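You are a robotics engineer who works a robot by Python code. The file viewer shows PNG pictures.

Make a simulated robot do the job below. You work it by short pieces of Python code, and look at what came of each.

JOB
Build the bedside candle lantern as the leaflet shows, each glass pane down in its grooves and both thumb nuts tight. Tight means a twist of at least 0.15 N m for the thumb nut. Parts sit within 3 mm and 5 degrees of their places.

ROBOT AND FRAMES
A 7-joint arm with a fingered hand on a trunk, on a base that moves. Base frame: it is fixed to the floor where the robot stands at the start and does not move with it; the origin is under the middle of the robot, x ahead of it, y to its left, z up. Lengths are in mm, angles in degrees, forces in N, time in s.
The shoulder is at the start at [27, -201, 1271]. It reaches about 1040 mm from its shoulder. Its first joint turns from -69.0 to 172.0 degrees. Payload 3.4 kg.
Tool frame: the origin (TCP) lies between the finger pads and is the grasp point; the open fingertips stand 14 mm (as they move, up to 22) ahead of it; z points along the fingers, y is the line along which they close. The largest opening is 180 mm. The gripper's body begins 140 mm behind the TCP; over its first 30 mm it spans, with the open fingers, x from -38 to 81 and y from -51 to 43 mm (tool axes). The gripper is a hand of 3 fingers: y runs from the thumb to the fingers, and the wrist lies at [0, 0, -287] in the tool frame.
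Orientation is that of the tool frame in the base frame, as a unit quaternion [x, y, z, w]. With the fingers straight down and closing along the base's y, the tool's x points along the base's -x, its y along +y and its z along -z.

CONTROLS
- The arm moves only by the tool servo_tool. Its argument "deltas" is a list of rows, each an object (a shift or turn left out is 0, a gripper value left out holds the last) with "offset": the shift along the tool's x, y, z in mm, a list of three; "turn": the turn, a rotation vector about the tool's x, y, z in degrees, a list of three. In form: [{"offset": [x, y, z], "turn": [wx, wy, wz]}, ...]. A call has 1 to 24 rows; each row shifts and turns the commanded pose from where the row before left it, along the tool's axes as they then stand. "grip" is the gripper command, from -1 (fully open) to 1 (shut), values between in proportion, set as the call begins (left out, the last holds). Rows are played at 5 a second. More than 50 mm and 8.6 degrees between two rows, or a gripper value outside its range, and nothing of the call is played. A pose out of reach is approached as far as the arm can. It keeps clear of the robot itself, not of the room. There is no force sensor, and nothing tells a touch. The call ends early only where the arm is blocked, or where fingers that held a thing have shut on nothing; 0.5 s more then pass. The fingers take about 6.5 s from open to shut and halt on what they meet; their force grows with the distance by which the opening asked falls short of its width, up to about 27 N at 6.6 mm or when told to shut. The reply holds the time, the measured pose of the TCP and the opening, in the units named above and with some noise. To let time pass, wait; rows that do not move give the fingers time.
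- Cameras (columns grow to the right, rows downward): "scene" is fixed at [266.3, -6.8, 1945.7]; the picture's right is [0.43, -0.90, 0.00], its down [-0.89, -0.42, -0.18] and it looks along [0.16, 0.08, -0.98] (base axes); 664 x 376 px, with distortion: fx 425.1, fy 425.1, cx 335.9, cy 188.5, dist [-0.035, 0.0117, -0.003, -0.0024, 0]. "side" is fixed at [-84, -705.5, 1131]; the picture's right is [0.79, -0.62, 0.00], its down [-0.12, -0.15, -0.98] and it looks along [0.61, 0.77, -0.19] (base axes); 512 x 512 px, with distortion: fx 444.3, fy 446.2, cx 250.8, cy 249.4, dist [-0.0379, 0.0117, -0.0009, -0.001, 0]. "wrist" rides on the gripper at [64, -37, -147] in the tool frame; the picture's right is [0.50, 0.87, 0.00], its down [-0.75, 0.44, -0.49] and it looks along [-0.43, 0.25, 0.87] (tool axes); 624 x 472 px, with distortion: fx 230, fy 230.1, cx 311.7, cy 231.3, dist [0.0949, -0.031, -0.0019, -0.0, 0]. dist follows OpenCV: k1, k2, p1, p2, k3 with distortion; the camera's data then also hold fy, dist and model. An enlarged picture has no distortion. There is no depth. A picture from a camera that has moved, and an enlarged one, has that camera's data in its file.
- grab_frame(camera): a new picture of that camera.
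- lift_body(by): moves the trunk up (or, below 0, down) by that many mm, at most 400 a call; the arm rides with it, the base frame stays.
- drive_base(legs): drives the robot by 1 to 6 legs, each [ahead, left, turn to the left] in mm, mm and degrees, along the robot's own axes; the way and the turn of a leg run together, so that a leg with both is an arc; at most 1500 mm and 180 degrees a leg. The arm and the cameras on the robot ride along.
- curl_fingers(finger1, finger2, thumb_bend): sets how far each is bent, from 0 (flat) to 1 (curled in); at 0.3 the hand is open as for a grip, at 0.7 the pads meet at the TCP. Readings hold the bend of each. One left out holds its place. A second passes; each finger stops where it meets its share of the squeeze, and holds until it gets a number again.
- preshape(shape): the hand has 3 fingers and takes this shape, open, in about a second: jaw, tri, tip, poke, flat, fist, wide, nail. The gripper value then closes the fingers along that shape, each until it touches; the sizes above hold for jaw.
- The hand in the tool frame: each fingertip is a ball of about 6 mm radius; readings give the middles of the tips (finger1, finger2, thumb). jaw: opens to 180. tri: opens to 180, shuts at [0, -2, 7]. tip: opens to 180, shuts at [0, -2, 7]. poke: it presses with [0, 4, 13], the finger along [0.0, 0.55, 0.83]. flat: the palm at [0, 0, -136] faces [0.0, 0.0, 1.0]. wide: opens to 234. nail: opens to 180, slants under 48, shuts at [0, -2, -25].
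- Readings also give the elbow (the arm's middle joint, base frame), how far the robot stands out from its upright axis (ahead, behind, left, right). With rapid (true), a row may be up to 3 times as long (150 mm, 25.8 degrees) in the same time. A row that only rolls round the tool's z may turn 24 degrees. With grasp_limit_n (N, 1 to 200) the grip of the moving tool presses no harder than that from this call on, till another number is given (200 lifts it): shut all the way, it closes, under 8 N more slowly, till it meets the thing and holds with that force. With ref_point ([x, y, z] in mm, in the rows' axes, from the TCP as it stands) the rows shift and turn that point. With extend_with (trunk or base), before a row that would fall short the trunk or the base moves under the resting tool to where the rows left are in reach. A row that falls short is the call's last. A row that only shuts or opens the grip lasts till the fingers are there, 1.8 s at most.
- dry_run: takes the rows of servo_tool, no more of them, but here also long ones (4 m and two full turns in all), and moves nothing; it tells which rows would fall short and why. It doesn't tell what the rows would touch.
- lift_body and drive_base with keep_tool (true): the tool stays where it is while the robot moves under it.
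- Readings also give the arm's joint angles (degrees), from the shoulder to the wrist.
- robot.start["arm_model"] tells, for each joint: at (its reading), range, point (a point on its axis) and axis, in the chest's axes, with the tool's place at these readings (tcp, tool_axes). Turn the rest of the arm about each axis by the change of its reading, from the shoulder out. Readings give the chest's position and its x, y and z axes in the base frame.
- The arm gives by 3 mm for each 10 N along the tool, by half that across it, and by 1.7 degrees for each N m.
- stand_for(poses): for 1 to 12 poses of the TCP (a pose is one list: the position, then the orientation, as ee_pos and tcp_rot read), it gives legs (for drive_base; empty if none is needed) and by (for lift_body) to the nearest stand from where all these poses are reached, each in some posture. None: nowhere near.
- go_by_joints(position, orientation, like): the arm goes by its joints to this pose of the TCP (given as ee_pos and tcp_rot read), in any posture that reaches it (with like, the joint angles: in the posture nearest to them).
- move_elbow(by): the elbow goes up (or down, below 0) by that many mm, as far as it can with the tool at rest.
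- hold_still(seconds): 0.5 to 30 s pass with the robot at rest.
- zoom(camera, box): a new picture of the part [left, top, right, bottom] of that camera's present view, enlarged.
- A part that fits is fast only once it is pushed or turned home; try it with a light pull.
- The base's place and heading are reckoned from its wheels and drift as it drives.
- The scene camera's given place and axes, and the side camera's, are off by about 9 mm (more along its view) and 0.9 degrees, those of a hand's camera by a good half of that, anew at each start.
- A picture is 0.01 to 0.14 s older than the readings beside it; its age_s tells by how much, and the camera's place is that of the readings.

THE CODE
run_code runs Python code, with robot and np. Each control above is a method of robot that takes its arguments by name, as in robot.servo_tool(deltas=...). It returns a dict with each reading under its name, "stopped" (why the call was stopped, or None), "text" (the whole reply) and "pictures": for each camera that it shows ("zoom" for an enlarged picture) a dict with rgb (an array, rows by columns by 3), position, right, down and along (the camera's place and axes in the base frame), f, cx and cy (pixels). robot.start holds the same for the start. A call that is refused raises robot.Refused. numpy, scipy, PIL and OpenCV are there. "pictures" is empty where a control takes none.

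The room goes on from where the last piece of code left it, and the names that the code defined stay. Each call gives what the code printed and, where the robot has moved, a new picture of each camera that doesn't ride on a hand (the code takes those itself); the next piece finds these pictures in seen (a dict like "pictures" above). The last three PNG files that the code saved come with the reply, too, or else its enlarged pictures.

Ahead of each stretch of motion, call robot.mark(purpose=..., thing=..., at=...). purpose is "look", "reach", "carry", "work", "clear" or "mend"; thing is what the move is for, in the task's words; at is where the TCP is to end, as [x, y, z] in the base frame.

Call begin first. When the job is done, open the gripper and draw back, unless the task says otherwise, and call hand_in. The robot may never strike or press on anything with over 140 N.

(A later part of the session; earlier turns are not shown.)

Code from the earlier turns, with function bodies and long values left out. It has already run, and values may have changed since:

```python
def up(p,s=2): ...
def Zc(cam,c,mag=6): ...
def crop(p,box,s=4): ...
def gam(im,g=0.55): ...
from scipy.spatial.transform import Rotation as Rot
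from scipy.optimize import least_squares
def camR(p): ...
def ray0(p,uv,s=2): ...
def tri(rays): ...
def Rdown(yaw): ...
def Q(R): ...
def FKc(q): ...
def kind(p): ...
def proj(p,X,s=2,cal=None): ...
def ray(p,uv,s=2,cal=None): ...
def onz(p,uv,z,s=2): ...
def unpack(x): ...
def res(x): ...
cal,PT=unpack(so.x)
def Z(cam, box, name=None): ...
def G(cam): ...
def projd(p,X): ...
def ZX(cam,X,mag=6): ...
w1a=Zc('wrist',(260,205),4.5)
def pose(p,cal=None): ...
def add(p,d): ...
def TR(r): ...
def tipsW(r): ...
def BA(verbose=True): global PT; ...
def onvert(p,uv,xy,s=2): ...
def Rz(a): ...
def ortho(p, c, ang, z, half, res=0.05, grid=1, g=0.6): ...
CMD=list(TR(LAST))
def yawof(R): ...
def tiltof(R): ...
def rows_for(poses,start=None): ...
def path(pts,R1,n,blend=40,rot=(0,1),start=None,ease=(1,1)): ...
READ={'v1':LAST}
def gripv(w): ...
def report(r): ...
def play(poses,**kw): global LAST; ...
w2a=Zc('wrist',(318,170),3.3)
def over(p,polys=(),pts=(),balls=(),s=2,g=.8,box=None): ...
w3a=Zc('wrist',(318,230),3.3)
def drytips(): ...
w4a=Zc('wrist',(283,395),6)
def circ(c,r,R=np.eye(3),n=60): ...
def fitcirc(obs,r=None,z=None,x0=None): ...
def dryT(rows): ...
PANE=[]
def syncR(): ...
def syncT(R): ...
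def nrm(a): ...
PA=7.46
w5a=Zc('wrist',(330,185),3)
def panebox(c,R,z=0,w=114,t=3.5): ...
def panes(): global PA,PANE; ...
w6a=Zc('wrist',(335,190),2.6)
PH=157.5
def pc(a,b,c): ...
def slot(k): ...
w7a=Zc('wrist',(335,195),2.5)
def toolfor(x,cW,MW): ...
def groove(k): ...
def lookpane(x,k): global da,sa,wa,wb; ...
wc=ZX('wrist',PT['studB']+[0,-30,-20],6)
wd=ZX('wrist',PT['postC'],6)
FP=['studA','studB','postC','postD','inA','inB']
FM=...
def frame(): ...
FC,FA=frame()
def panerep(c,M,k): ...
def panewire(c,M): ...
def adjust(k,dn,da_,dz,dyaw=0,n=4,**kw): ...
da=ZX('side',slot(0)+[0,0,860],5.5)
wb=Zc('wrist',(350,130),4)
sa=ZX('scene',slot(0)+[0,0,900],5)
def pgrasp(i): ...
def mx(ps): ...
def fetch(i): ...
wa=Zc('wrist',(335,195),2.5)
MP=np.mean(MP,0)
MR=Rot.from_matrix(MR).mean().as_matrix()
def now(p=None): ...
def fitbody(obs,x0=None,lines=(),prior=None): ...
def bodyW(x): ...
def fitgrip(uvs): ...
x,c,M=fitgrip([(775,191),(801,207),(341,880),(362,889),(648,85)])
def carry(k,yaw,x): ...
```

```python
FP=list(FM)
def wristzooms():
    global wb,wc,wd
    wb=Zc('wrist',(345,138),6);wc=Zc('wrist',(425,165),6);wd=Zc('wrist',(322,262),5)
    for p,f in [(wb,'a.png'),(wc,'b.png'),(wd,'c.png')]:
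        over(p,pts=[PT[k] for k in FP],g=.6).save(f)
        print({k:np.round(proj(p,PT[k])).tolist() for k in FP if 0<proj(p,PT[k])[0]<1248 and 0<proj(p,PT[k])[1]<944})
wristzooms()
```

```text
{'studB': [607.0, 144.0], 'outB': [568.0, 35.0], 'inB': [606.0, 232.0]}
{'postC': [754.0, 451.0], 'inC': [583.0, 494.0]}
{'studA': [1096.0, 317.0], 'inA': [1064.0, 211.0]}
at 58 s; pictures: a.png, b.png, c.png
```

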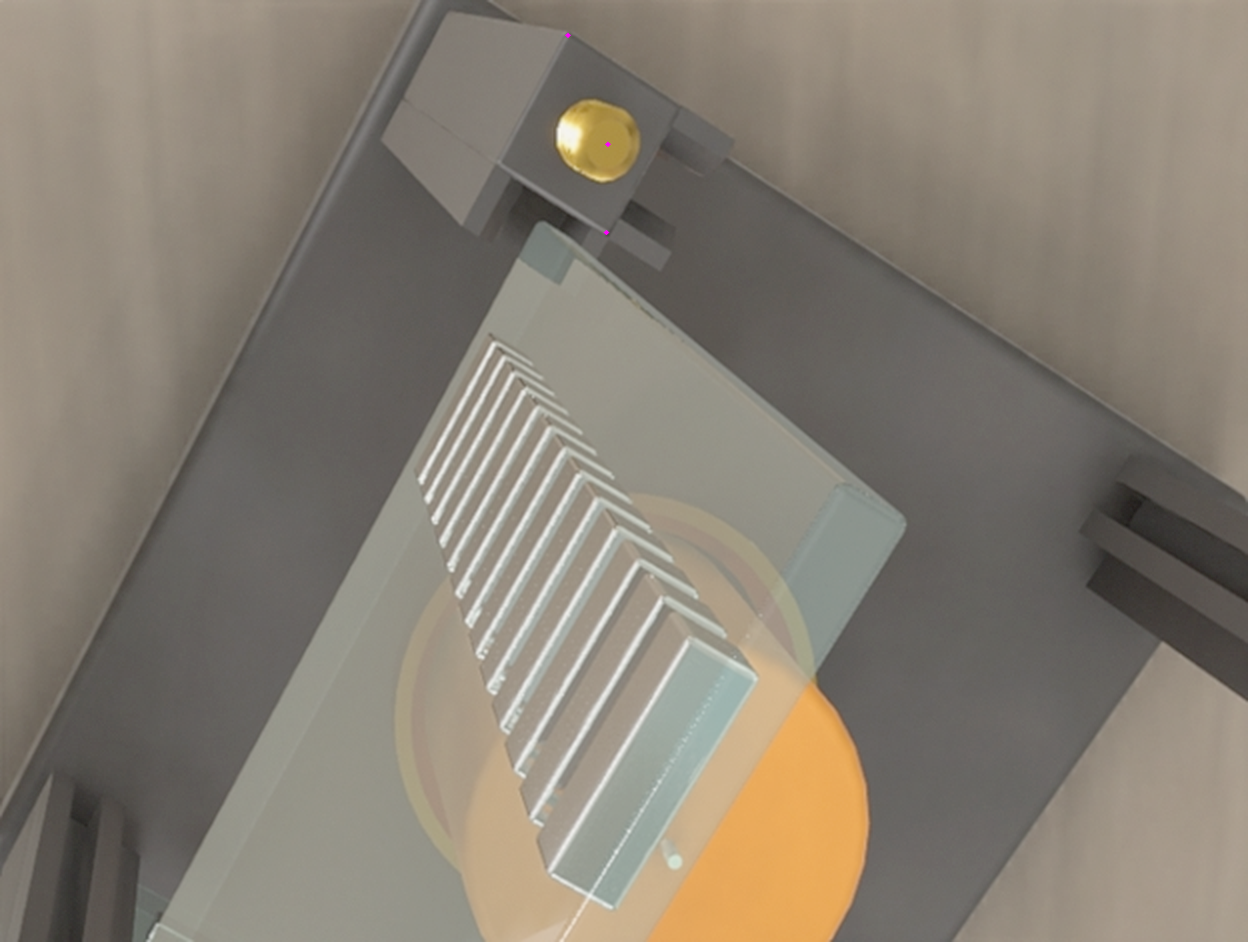

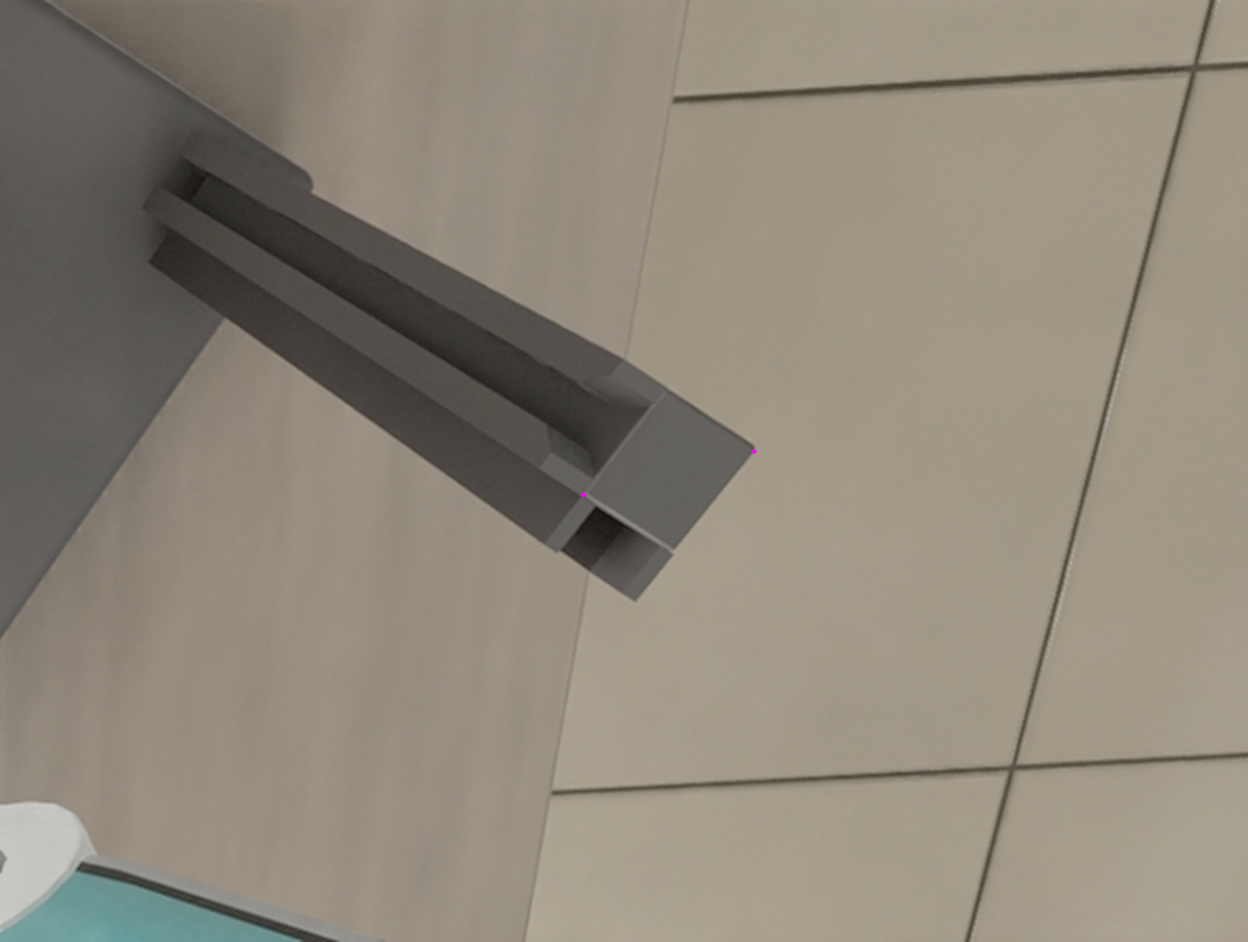

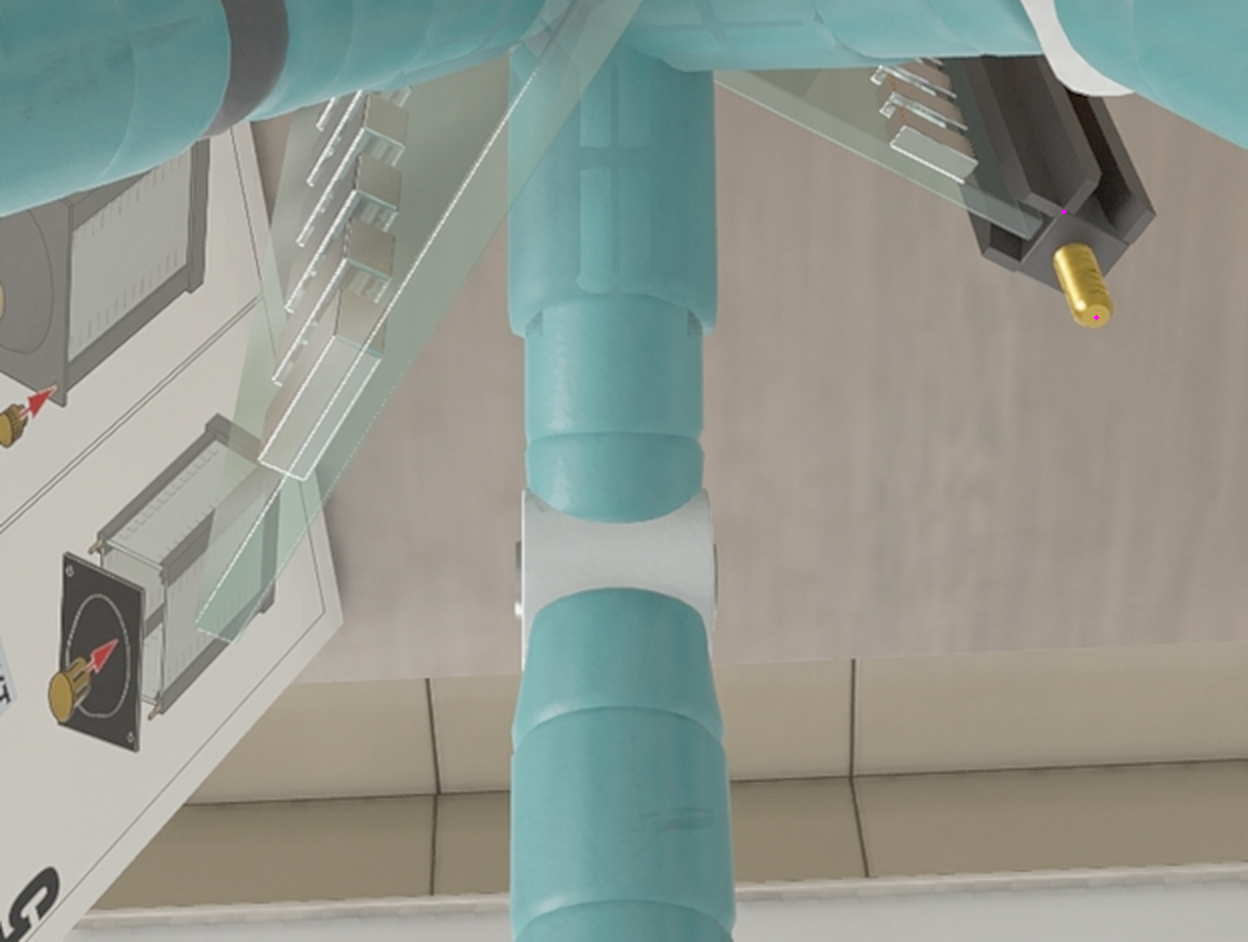

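```python
add(wb,{'studB':(607,146),'outB':(567,32),'inB':(606,235)});add(wc,{'postC':(756,448),'inC':(585,494)});add(wd,{'studA':(1096,316)})
BA(False);FC,FA=frame()
x,c,M=fitbody([(wb,pc(1,-1,0),(841,481)),(wb,pc(1,1,0),(909,520)),(wb,pc(1,-1,1),(540,218)),(wd,pc(-1,-1,0),(193,631)),(wd,pc(-1,1,0),(233,648)),(da,pc(1,-1,0),(532,171)),(da,pc(-1,1,0),(489,157))],x0=x)
panerep(c,M,3)
over(sa,polys=panewire(c,M)+groove(3),s=5,box=(1700,1100,2500,1800),g=.6).save('a.png')
over(da,polys=panewire(c,M),s=6,box=(1300,2050,1900,2650),g=.6).save('b.png')
```

```text
cost 64.89760853719721 dof 176
scene [-0.85 -5.37  6.13 -0.23  1.33  0.47] [1.26 1.12 0.96 0.06 0.06 0.04]
side [ 1.96 -5.28 -0.38  0.15  0.76  0.2 ] [1.   0.99 0.93 0.04 0.05 0.03]
wrist [-5.91 -1.45  1.5   0.52  0.02 -0.25] [0.4  0.54 0.73 0.05 0.05 0.05]
v0 [ 3.06  2.22  0.28  0.03 -0.02  0.11] [0.84 0.76 0.4  0.05 0.06 0.05]
v1 [ 0.25  0.27 -0.09  0.02 -0.11  0.06] [0.31 0.3  0.24 0.05 0.05 0.04]
v12 [-0.1   0.22 -0.03 -0.03 -0.05  0.03] [0.33 0.32 0.25 0.06 0.06 0.05]
v19 [-0.01 -0.1   0.02  0.01 -0.   -0.05] [0.3  0.3  0.25 0.06 0.06 0.05]
v2 [ 0.46 -0.26 -0.01 -0.02  0.02 -0.03] [0.25 0.24 0.23 0.05 0.05 0.05]
v5 [-0.13 -0.04  0.23  0.01  0.03 -0.07] [0.26 0.26 0.22 0.07 0.08 0.05]
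v8 [-0.41 -0.17 -0.23 -0.03  0.01  0.05] [0.32 0.31 0.25 0.05 0.06 0.05]
frame [439.03 429.48  65.23  64.51  70.84  58.2 ] 0.3138034601927302 929.6950511662776 945.9444511611088
in tool [ 1.11 -3.11 -8.31 -0.52  0.12 -1.38] sd [0.04 0.04 0.1  0.04 0.04 0.04] res [ 2.7  0.7 -3.  -0.2 -0.4  0.7  0.2 -0.8  1.1 -1.2  0.5 -3.   1.2 -1.9] now-cmd [ 0.1   1.79 -0.81]
(normal out, along, z) top [  -0.56    1.5  1093.44] bottom [ -1.57   0.59 935.95] corners [ -0.96 -56.41 936.27] [ -2.19  57.58 935.62] yaw 90.61727985036971
at 58 s; pictures: a.png, b.png
```

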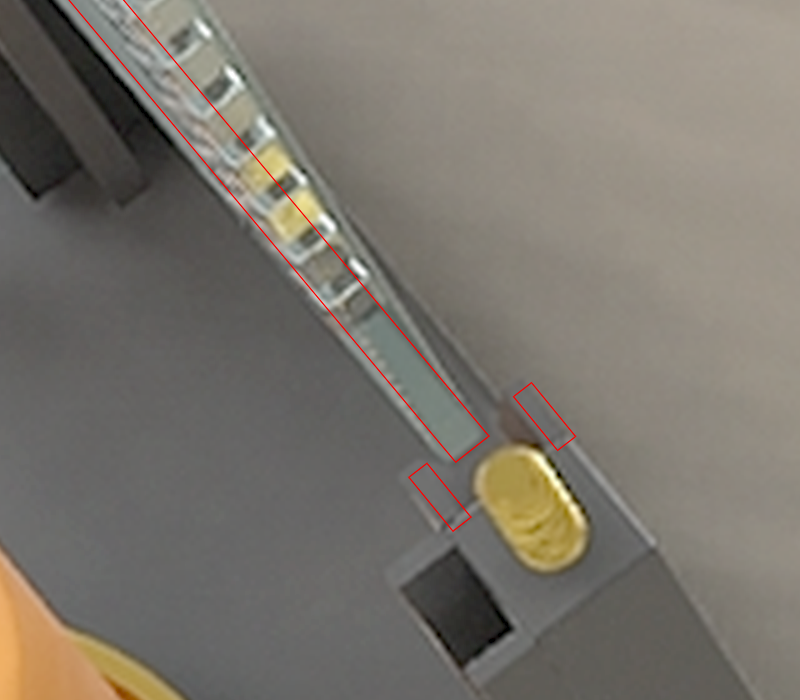

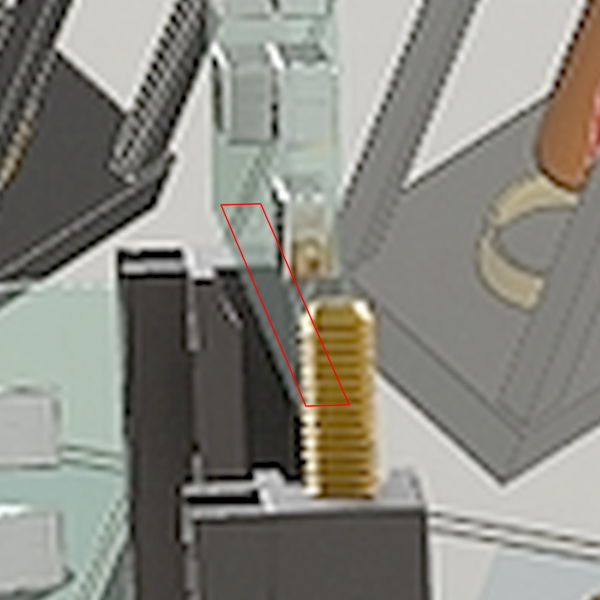

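```python
def slot(k):
    a=FA+90*k; return FC+64.5*nrm(a)
def groove(k):
    out=[];ZT=PT['inA'][2]
    for s in (1,-1):
        for (u0,u1) in [(58.1,60),(69,70.9)]:
            out.append([FC+Rz(FA+90*k)@[u,s*v,ZT] for u,v in [(u0,52.1),(u1,52.1),(u1,58.1),(u0,58.1)]])
    return out
def align(k,yaw,c,M,zb,n=5):
    # move the pane's bottom middle onto the slot, plumb, to height zb
    T,R=now();D=Rdown(yaw)@M.T;bot=c+M@[0,0,PH]
    dT=slot(k)+[0,0,zb]+D@(T-bot)-T
    rv=Rot.from_matrix(D).as_rotvec();print('shift',dT,np.degrees(rv))
    ps=[(CMD[0]+dT*[f,f,g],Rot.from_rotvec(rv*f).as_matrix()@CMD[1]) for f,g in [(.45,.12),(.9,.33),(1,.58),(1,.83),(1,1)]]
    return play(ps)
def checkmouth(k,x):
    global wb,da,sa
    c,M=bodyW(x);panerep(c,M,k)
    wb=Zc('wrist',(345,138),6);over(wb,polys=panewire(c,M),pts=[PT[j] for j in FP],g=.6,s=4,box=(600,0,1900,1150)).save('a.png')
    da=ZX('side',slot(k)+[0,0,930],6);over(da,s=4,box=(400,700,1700,1400),g=.6).save('b.png')
    sa=ZX('scene',slot(k)+[0,0,930],6);over(sa,s=3,box=(400,100,1600,1050),g=.6).save('c.png')
    return c,M
r=align(3,FA+90,c,M,928.2)
c,M=checkmouth(3,x)
```

```text
shift [-0.21 -1.47 -7.75] [ 0.15 -0.47 -0.62]
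t 59.8 stop None pos [ 495.3  404.8 1078.8] err [0.03 1.78 0.62] yaw 153.91/153.91 tilt [ 0.41 -0.01] w 4.5 
  tips [[4.8, 2.8, 6.0], [-3.3, 3.1, 6.7], [0.1, -7.3, 5.8]] q [98.2, 36.1, -85.2, 76.4, -87.5, 99.8, 113.4] elb [501.8, 53.3, 1310.2] trunk [-373.0, 170.0] [-27.2, 71.2, 46.8]
(normal out, along, z) top [   0.56   -1.6  1087.62] bottom [  0.05  -1.32 930.12] corners [  0.19 -58.32 930.02] [ -0.08  55.68 930.23] yaw 90.13899396787413
at 60 s; pictures: scene, side, a.png, b.png, c.png
```

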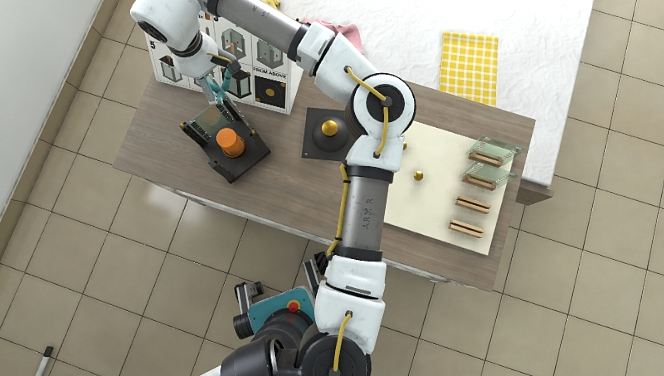

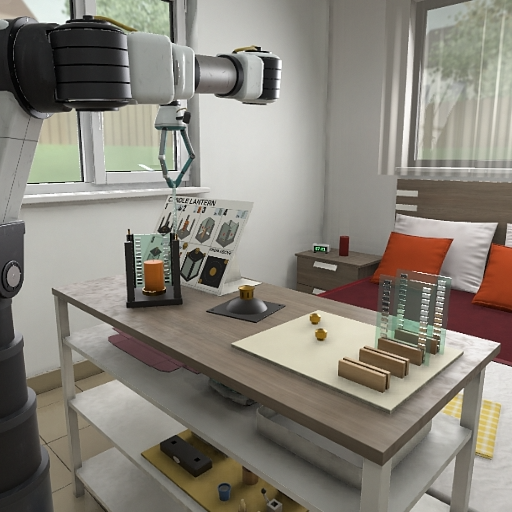

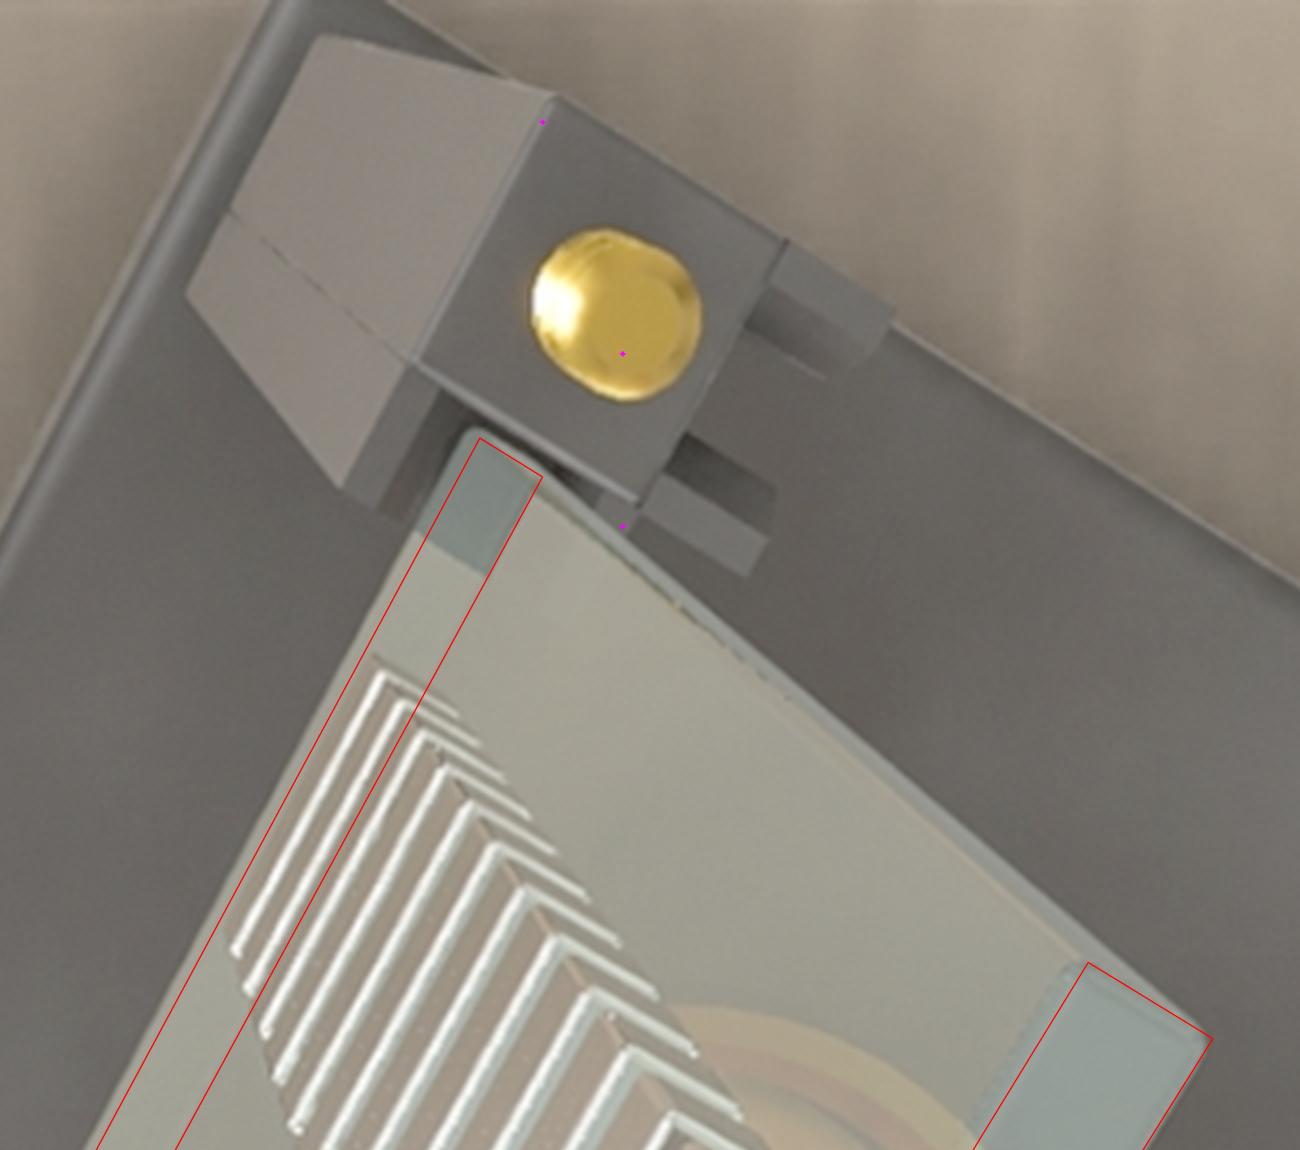

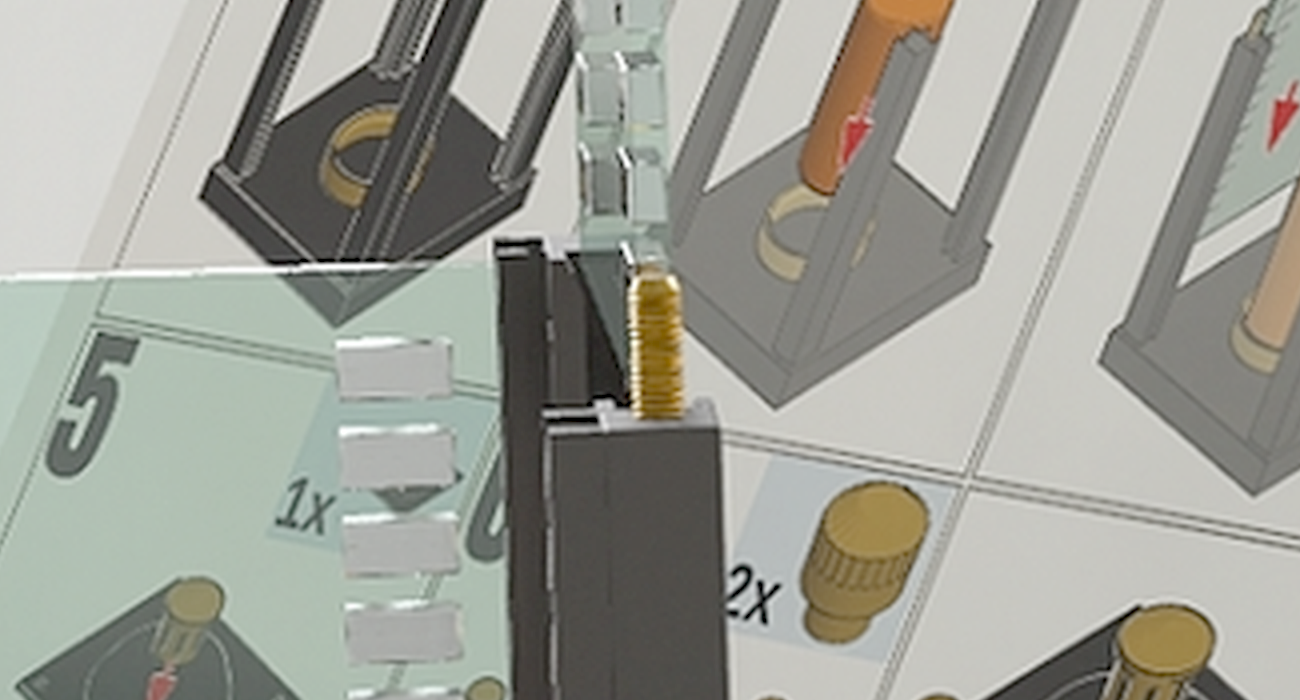

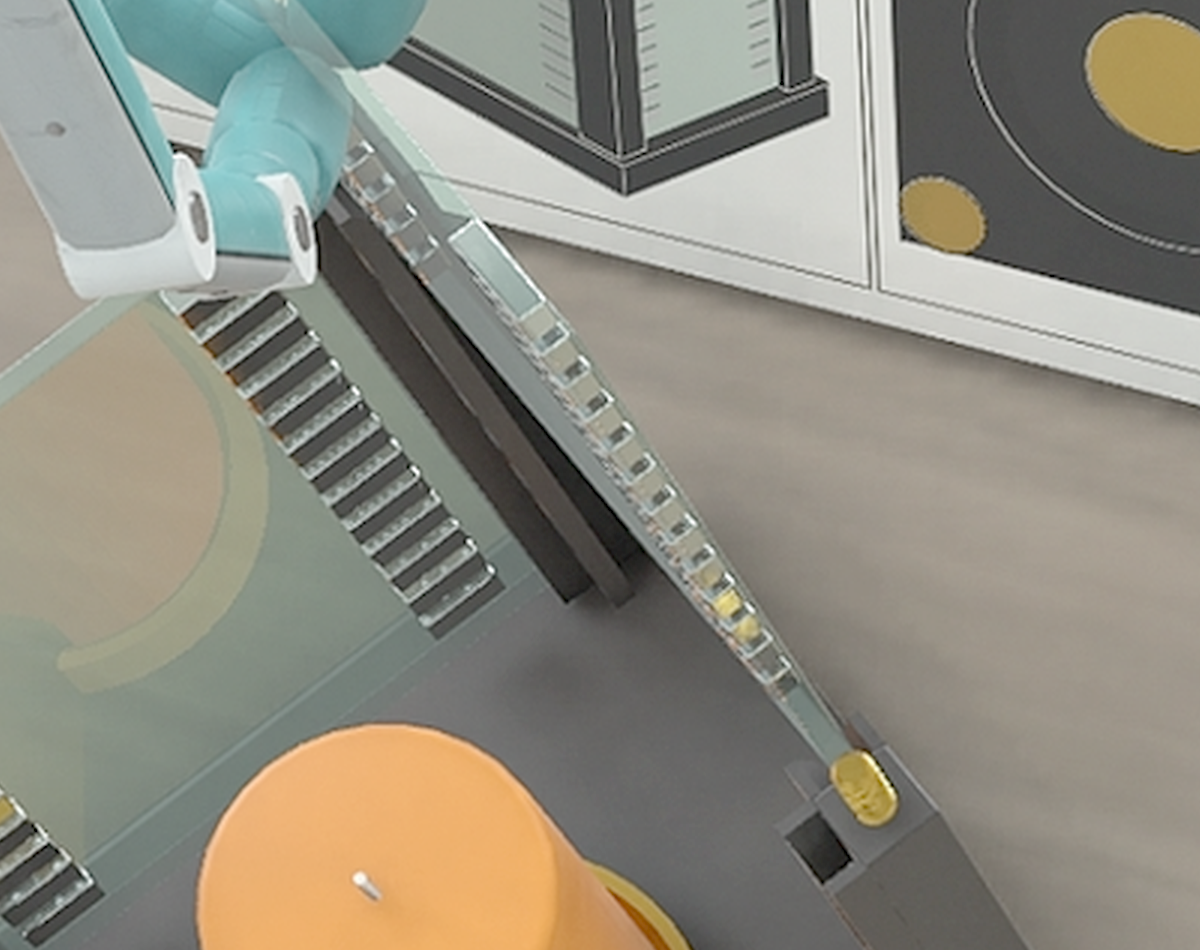

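```python
def slide(k,dn,dal,dz):
    global da,wb,sa
    r=play(path([CMD[0]+Rz(FA+90*k)@[dn,dal,0]+[0,0,dz]],CMD[1],16,ease=(1.4,1)))
    da=ZX('side',FC+[0,0,850],5.5);wb=Zc('wrist',(350,130),4);sa=ZX('scene',FC+[0,0,900],4.5)
    over(da,pts=[PT[k] for k in FP],g=.7).save('a.png');over(wb,g=.6).save('b.png');over(sa,pts=[PT[k] for k in FP],g=.6).save('c.png')
slide(3,-.4,.3,769.8-928.3)
```

```text
t 63.3 stop None pos [495.7 405.1 920.8] err [0.67 1.64 1.12] yaw 153.91/153.91 tilt [ 0.41 -0.01] w 4.5 
  tips [[4.8, 2.8, 6.0], [-3.3, 3.1, 6.7], [0.1, -7.3, 5.8]] q [85.6, 36.8, -88.8, 77.8, -94.8, 86.8, 113.8] elb [509.4, 45.8, 1234.3] trunk [-373.0, 170.0] [-27.1, 71.2, 46.8]
at 63 s; pictures: scene, side, a.png, b.png, c.png
```

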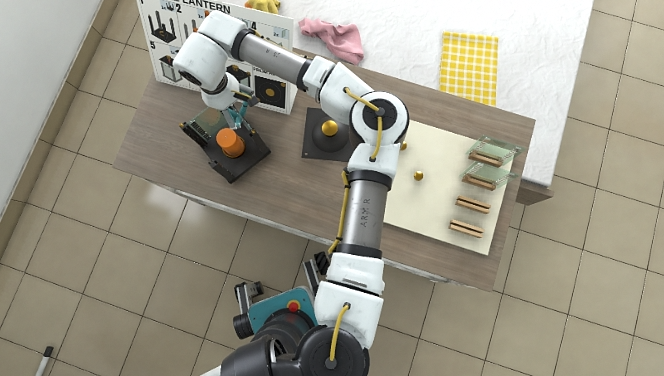

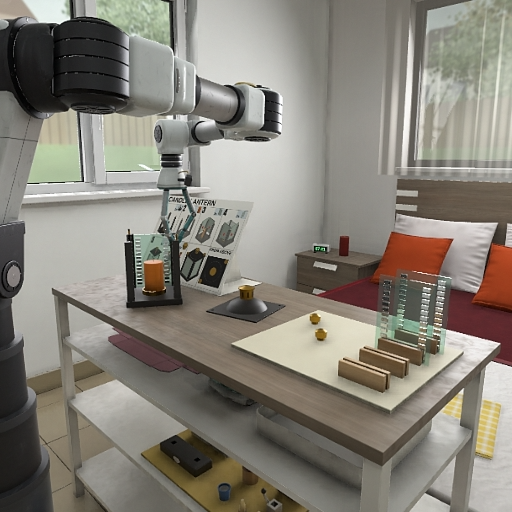

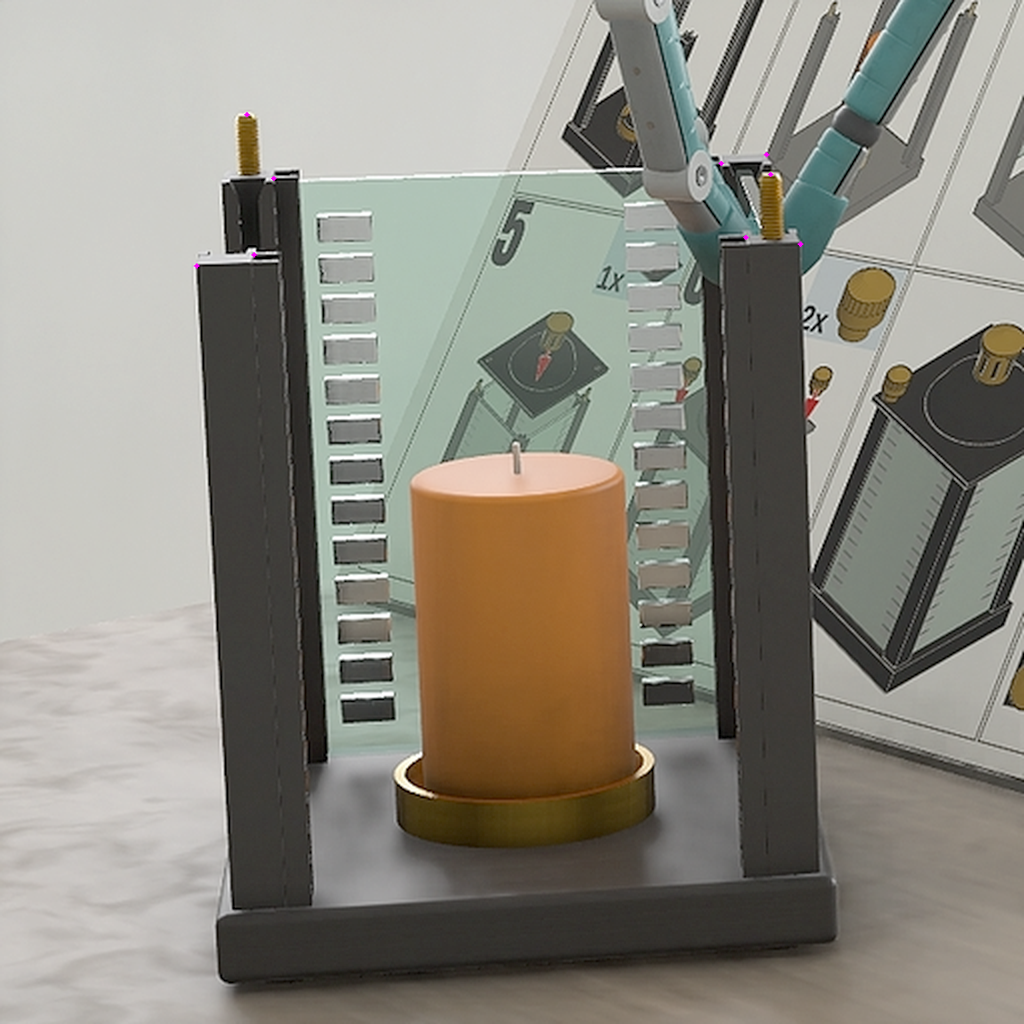

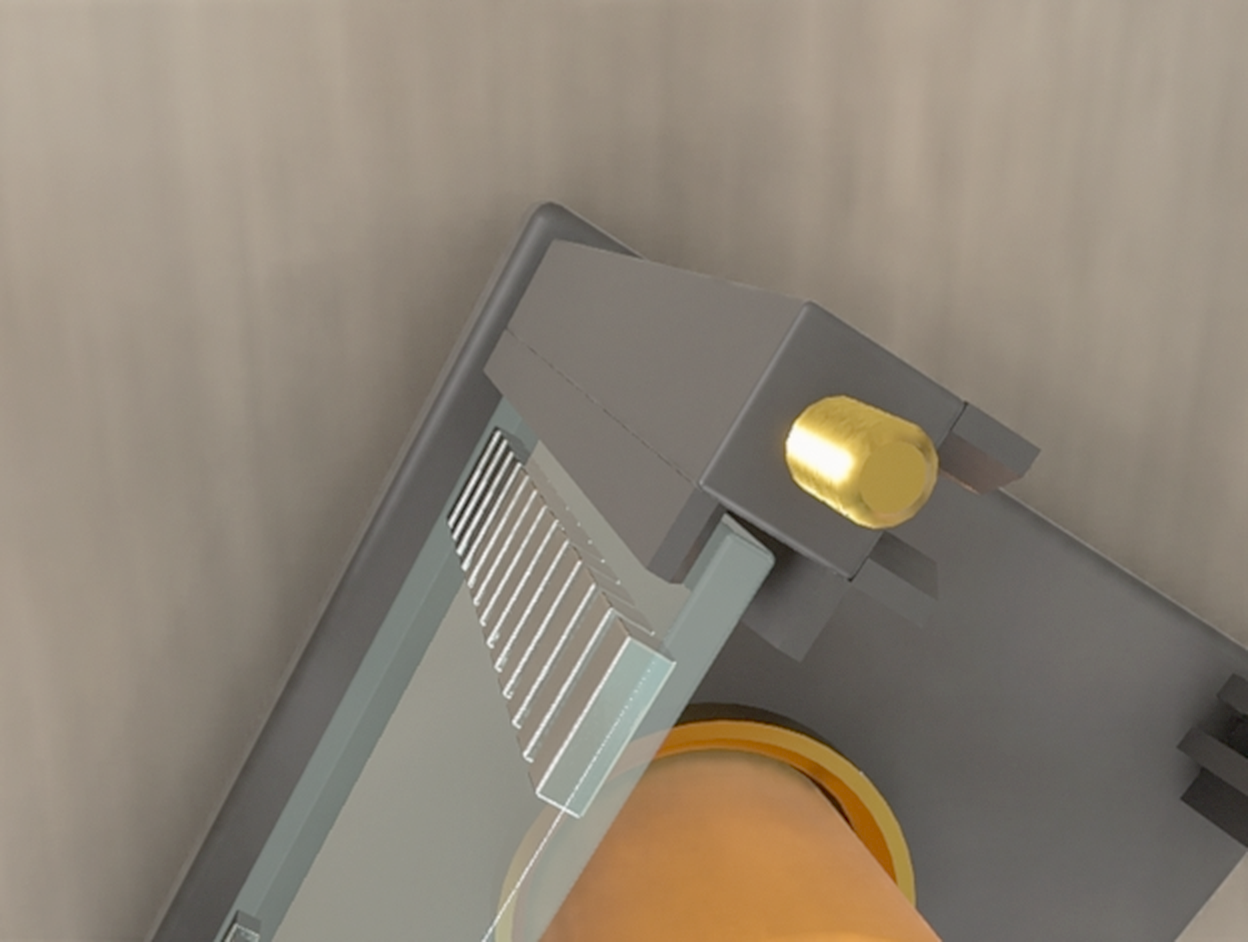

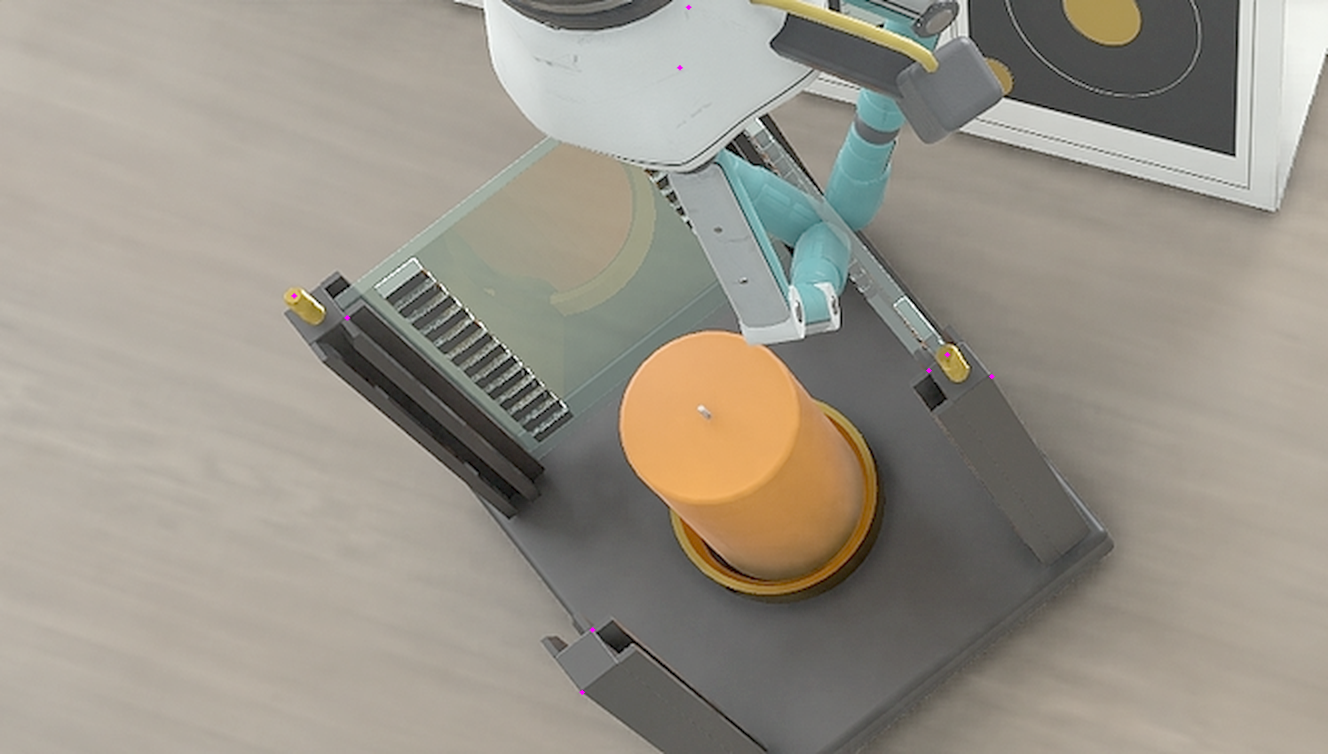

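```python
Rs=syncR();Ts=syncT(Rs);print(Ts-CMD[0],yawof(Rs)-yawof(CMD[1]),tiltof(Rs)-tiltof(CMD[1]))
CMD[0]=(CMD[0]+Ts)/2 if np.abs(Ts-CMD[0]).max()<.5 else Ts;CMD[1]=Rs
fetch(2)
```

```text
[0.49 0.6  0.57] -0.027144804778998832 [-0.02 -0.01]
t 64.8 stop None pos [495.5 405.1 920.7] err [-0.02  1.04  0.45] yaw 153.91/153.88 tilt [ 0.41 -0.01] w 27.0 
  tips [[16.6, 9.8, 7.1], [-17.6, 10.2, 7.0], [-0.6, -20.2, 6.8]] q [85.6, 36.8, -88.8, 77.7, -94.9, 86.7, 113.8] elb [509.4, 45.8, 1234.3] trunk [-373.0, 170.0] [-27.2, 71.2, 46.8]
(np.float64(42.9), np.float64(3.4))
t 70.8 stop None pos [ 648.4 -239.2  909.3] err [ 0.56 -0.25  0.3 ] yaw 187.62/187.65 tilt [-0.25  0.06] w 27.1 
  tips [[16.6, 9.8, 7.1], [-17.6, 10.2, 7.0], [-0.6, -20.2, 6.8]] q [92.9, 112.1, -100.7, 84.9, -90.0, 80.6, 12.1] elb [323.5, -383.9, 1259.3] trunk [-373.0, 170.0] [-27.1, 71.2, 46.8]
at 71 s; pictures: scene, side, a.png, b.png
```

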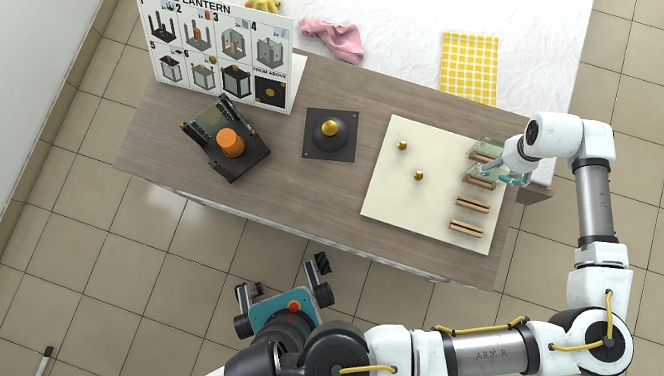

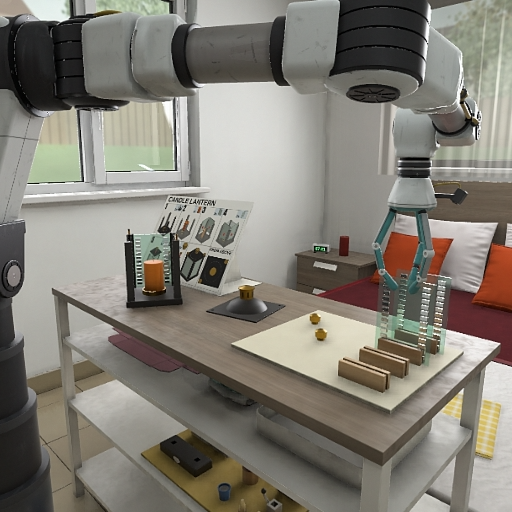

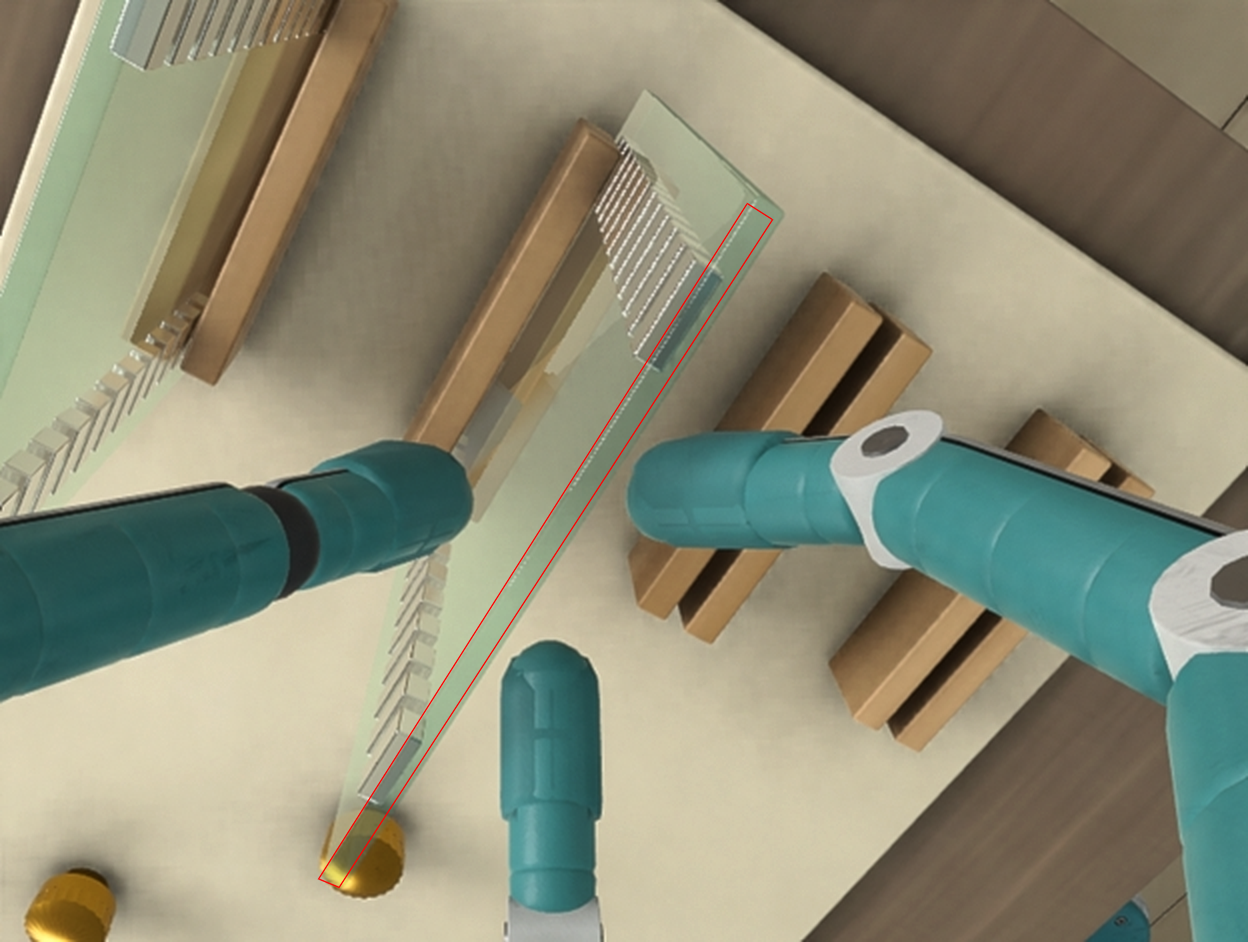

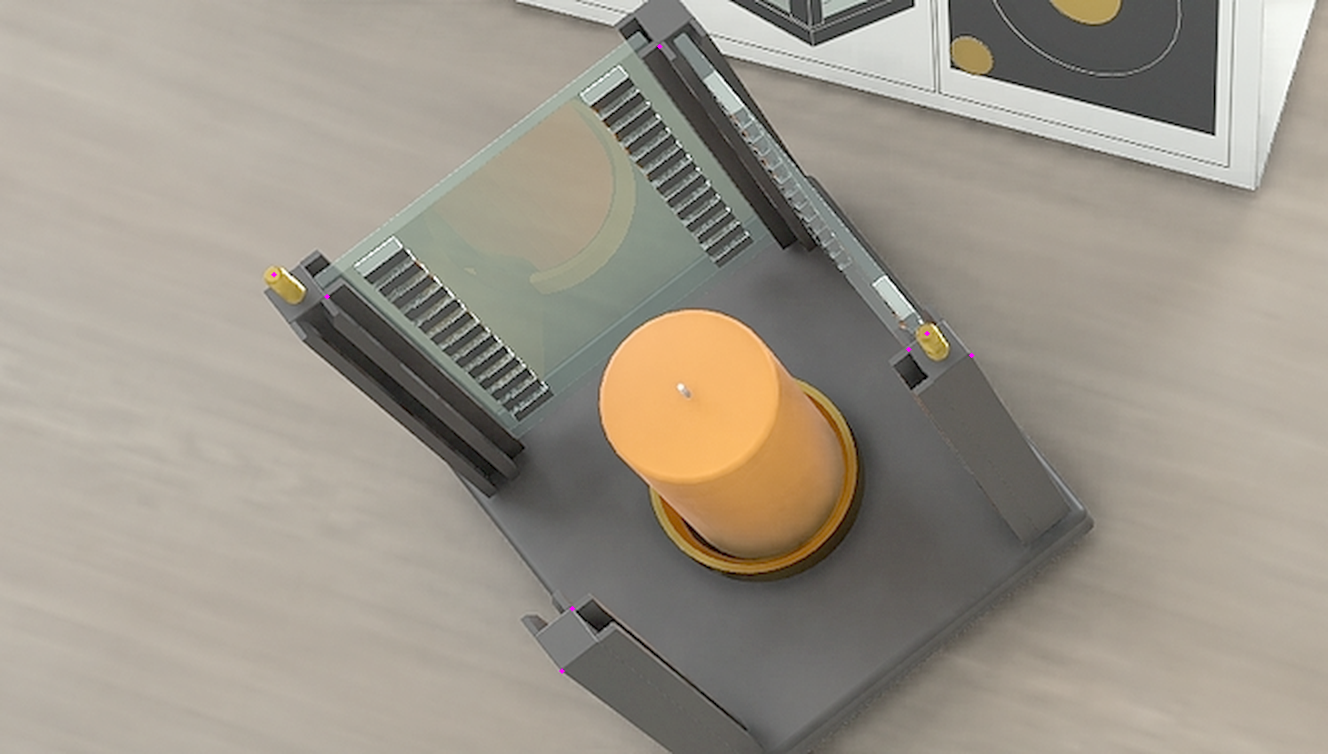

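```python
r=play([tuple(CMD)],grip=1,grasp_limit_n=15)
wa=Zc('wrist',(335,195),2.5);over(wa,g=1.2).save('a.png')
```

```text
t 72.6 stop None pos [ 648.4 -239.3  909.1] err [ 0.56 -0.35  0.1 ] yaw 187.62/187.65 tilt [-0.25  0.06] w 2.6 
  tips [[4.1, 2.8, 7.0], [-4.5, 2.7, 6.2], [0.2, -8.4, 7.2]] q [92.8, 112.0, -100.7, 84.9, -90.0, 80.6, 12.2] elb [323.5, -383.9, 1259.3] trunk [-373.0, 170.0] [-27.2, 71.2, 46.8]
at 73 s; pictures: scene, side, a.png
```

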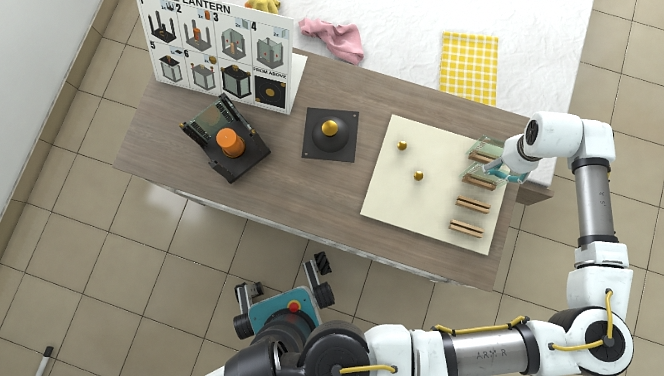

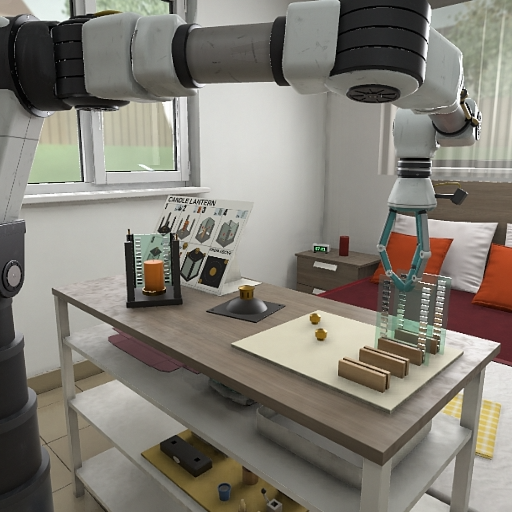

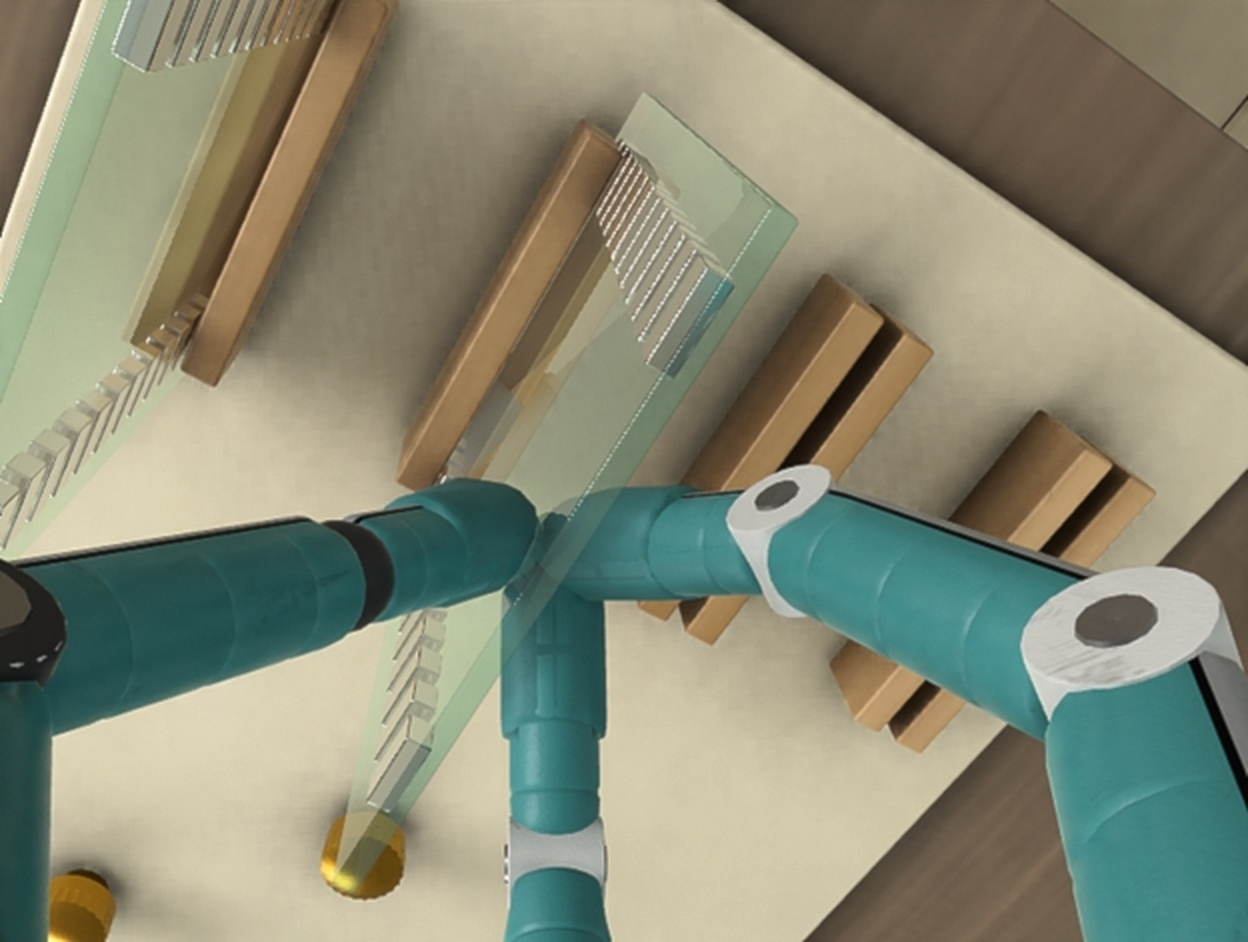

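```python
x,c,M=fitgrip([(773,204),(799,220),(333,885),(354,894),(645,91)])
x[5]-=.4
r=carry(1,FA+90,x)
lookpane(x,1)
```

```text
in tool [-0.25 -3.06 -7.65 -0.63 -0.21 -0.01] sd [0.09 0.1  0.2  0.11 0.09 0.09] res [ 0.1  0.2 -0.5  0.5  0.7 -0.9  0.2 -1.1 -0.4  0.6 -0.1 -0.6 -3.  -0.4 -0.3 -0. ] now-cmd [-0.24 -1.14  0.36]
(np.float64(47.4), np.float64(4.3))
t 78.4 stop None pos [ 379.2  457.7 1087.4] err [1.59 0.15 1.56] yaw 154.93/154.81 tilt [-0.1  -0.06] w 2.6 
  tips [[4.1, 2.8, 7.0], [-4.5, 2.7, 6.2], [0.2, -8.4, 7.2]] q [94.6, 24.6, -78.3, 79.6, -89.6, 103.4, 127.1] elb [476.3, 128.2, 1294.2] trunk [-373.0, 170.0] [-27.1, 71.2, 46.8]
wa {(1, -1, 0): [770.0, 202.0], (1, 1, 0): [796.0, 219.0], (-1, -1, 0): [336.0, 885.0], (-1, 1, 0): [357.0, 894.0], (1, -1, 1): [643.0, 91.0], (1, 1, 1): [656.0, 99.0], (-1, -1, 1): [416.0, 496.0], (-1, 1, 1): [428.0, 502.0]}
da {(1, -1, 0): [499.0, 166.0], (1, 1, 0): [484.0, 166.0], (-1, -1, 0): [523.0, 150.0], (-1, 1, 0): [509.0, 150.0], (1, -1, 1): [525.0, 828.0], (1, 1, 1): [510.0, 829.0], (-1, -1, 1): [546.0, 756.0], (-1, 1, 1): [532.0, 756.0]}
sa {(1, -1, 0): [608.0, 384.0], (1, 1, 0): [591.0, 396.0], (-1, -1, 0): [236.0, -90.0], (-1, 1, 0): [220.0, -78.0], (1, -1, 1): [879.0, 613.0], (1, 1, 1): [865.0, 624.0], (-1, -1, 1): [557.0, 205.0], (-1, 1, 1): [544.0, 215.0]}
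at 78 s; pictures: scene, side, a.png, b.png, c.png
```

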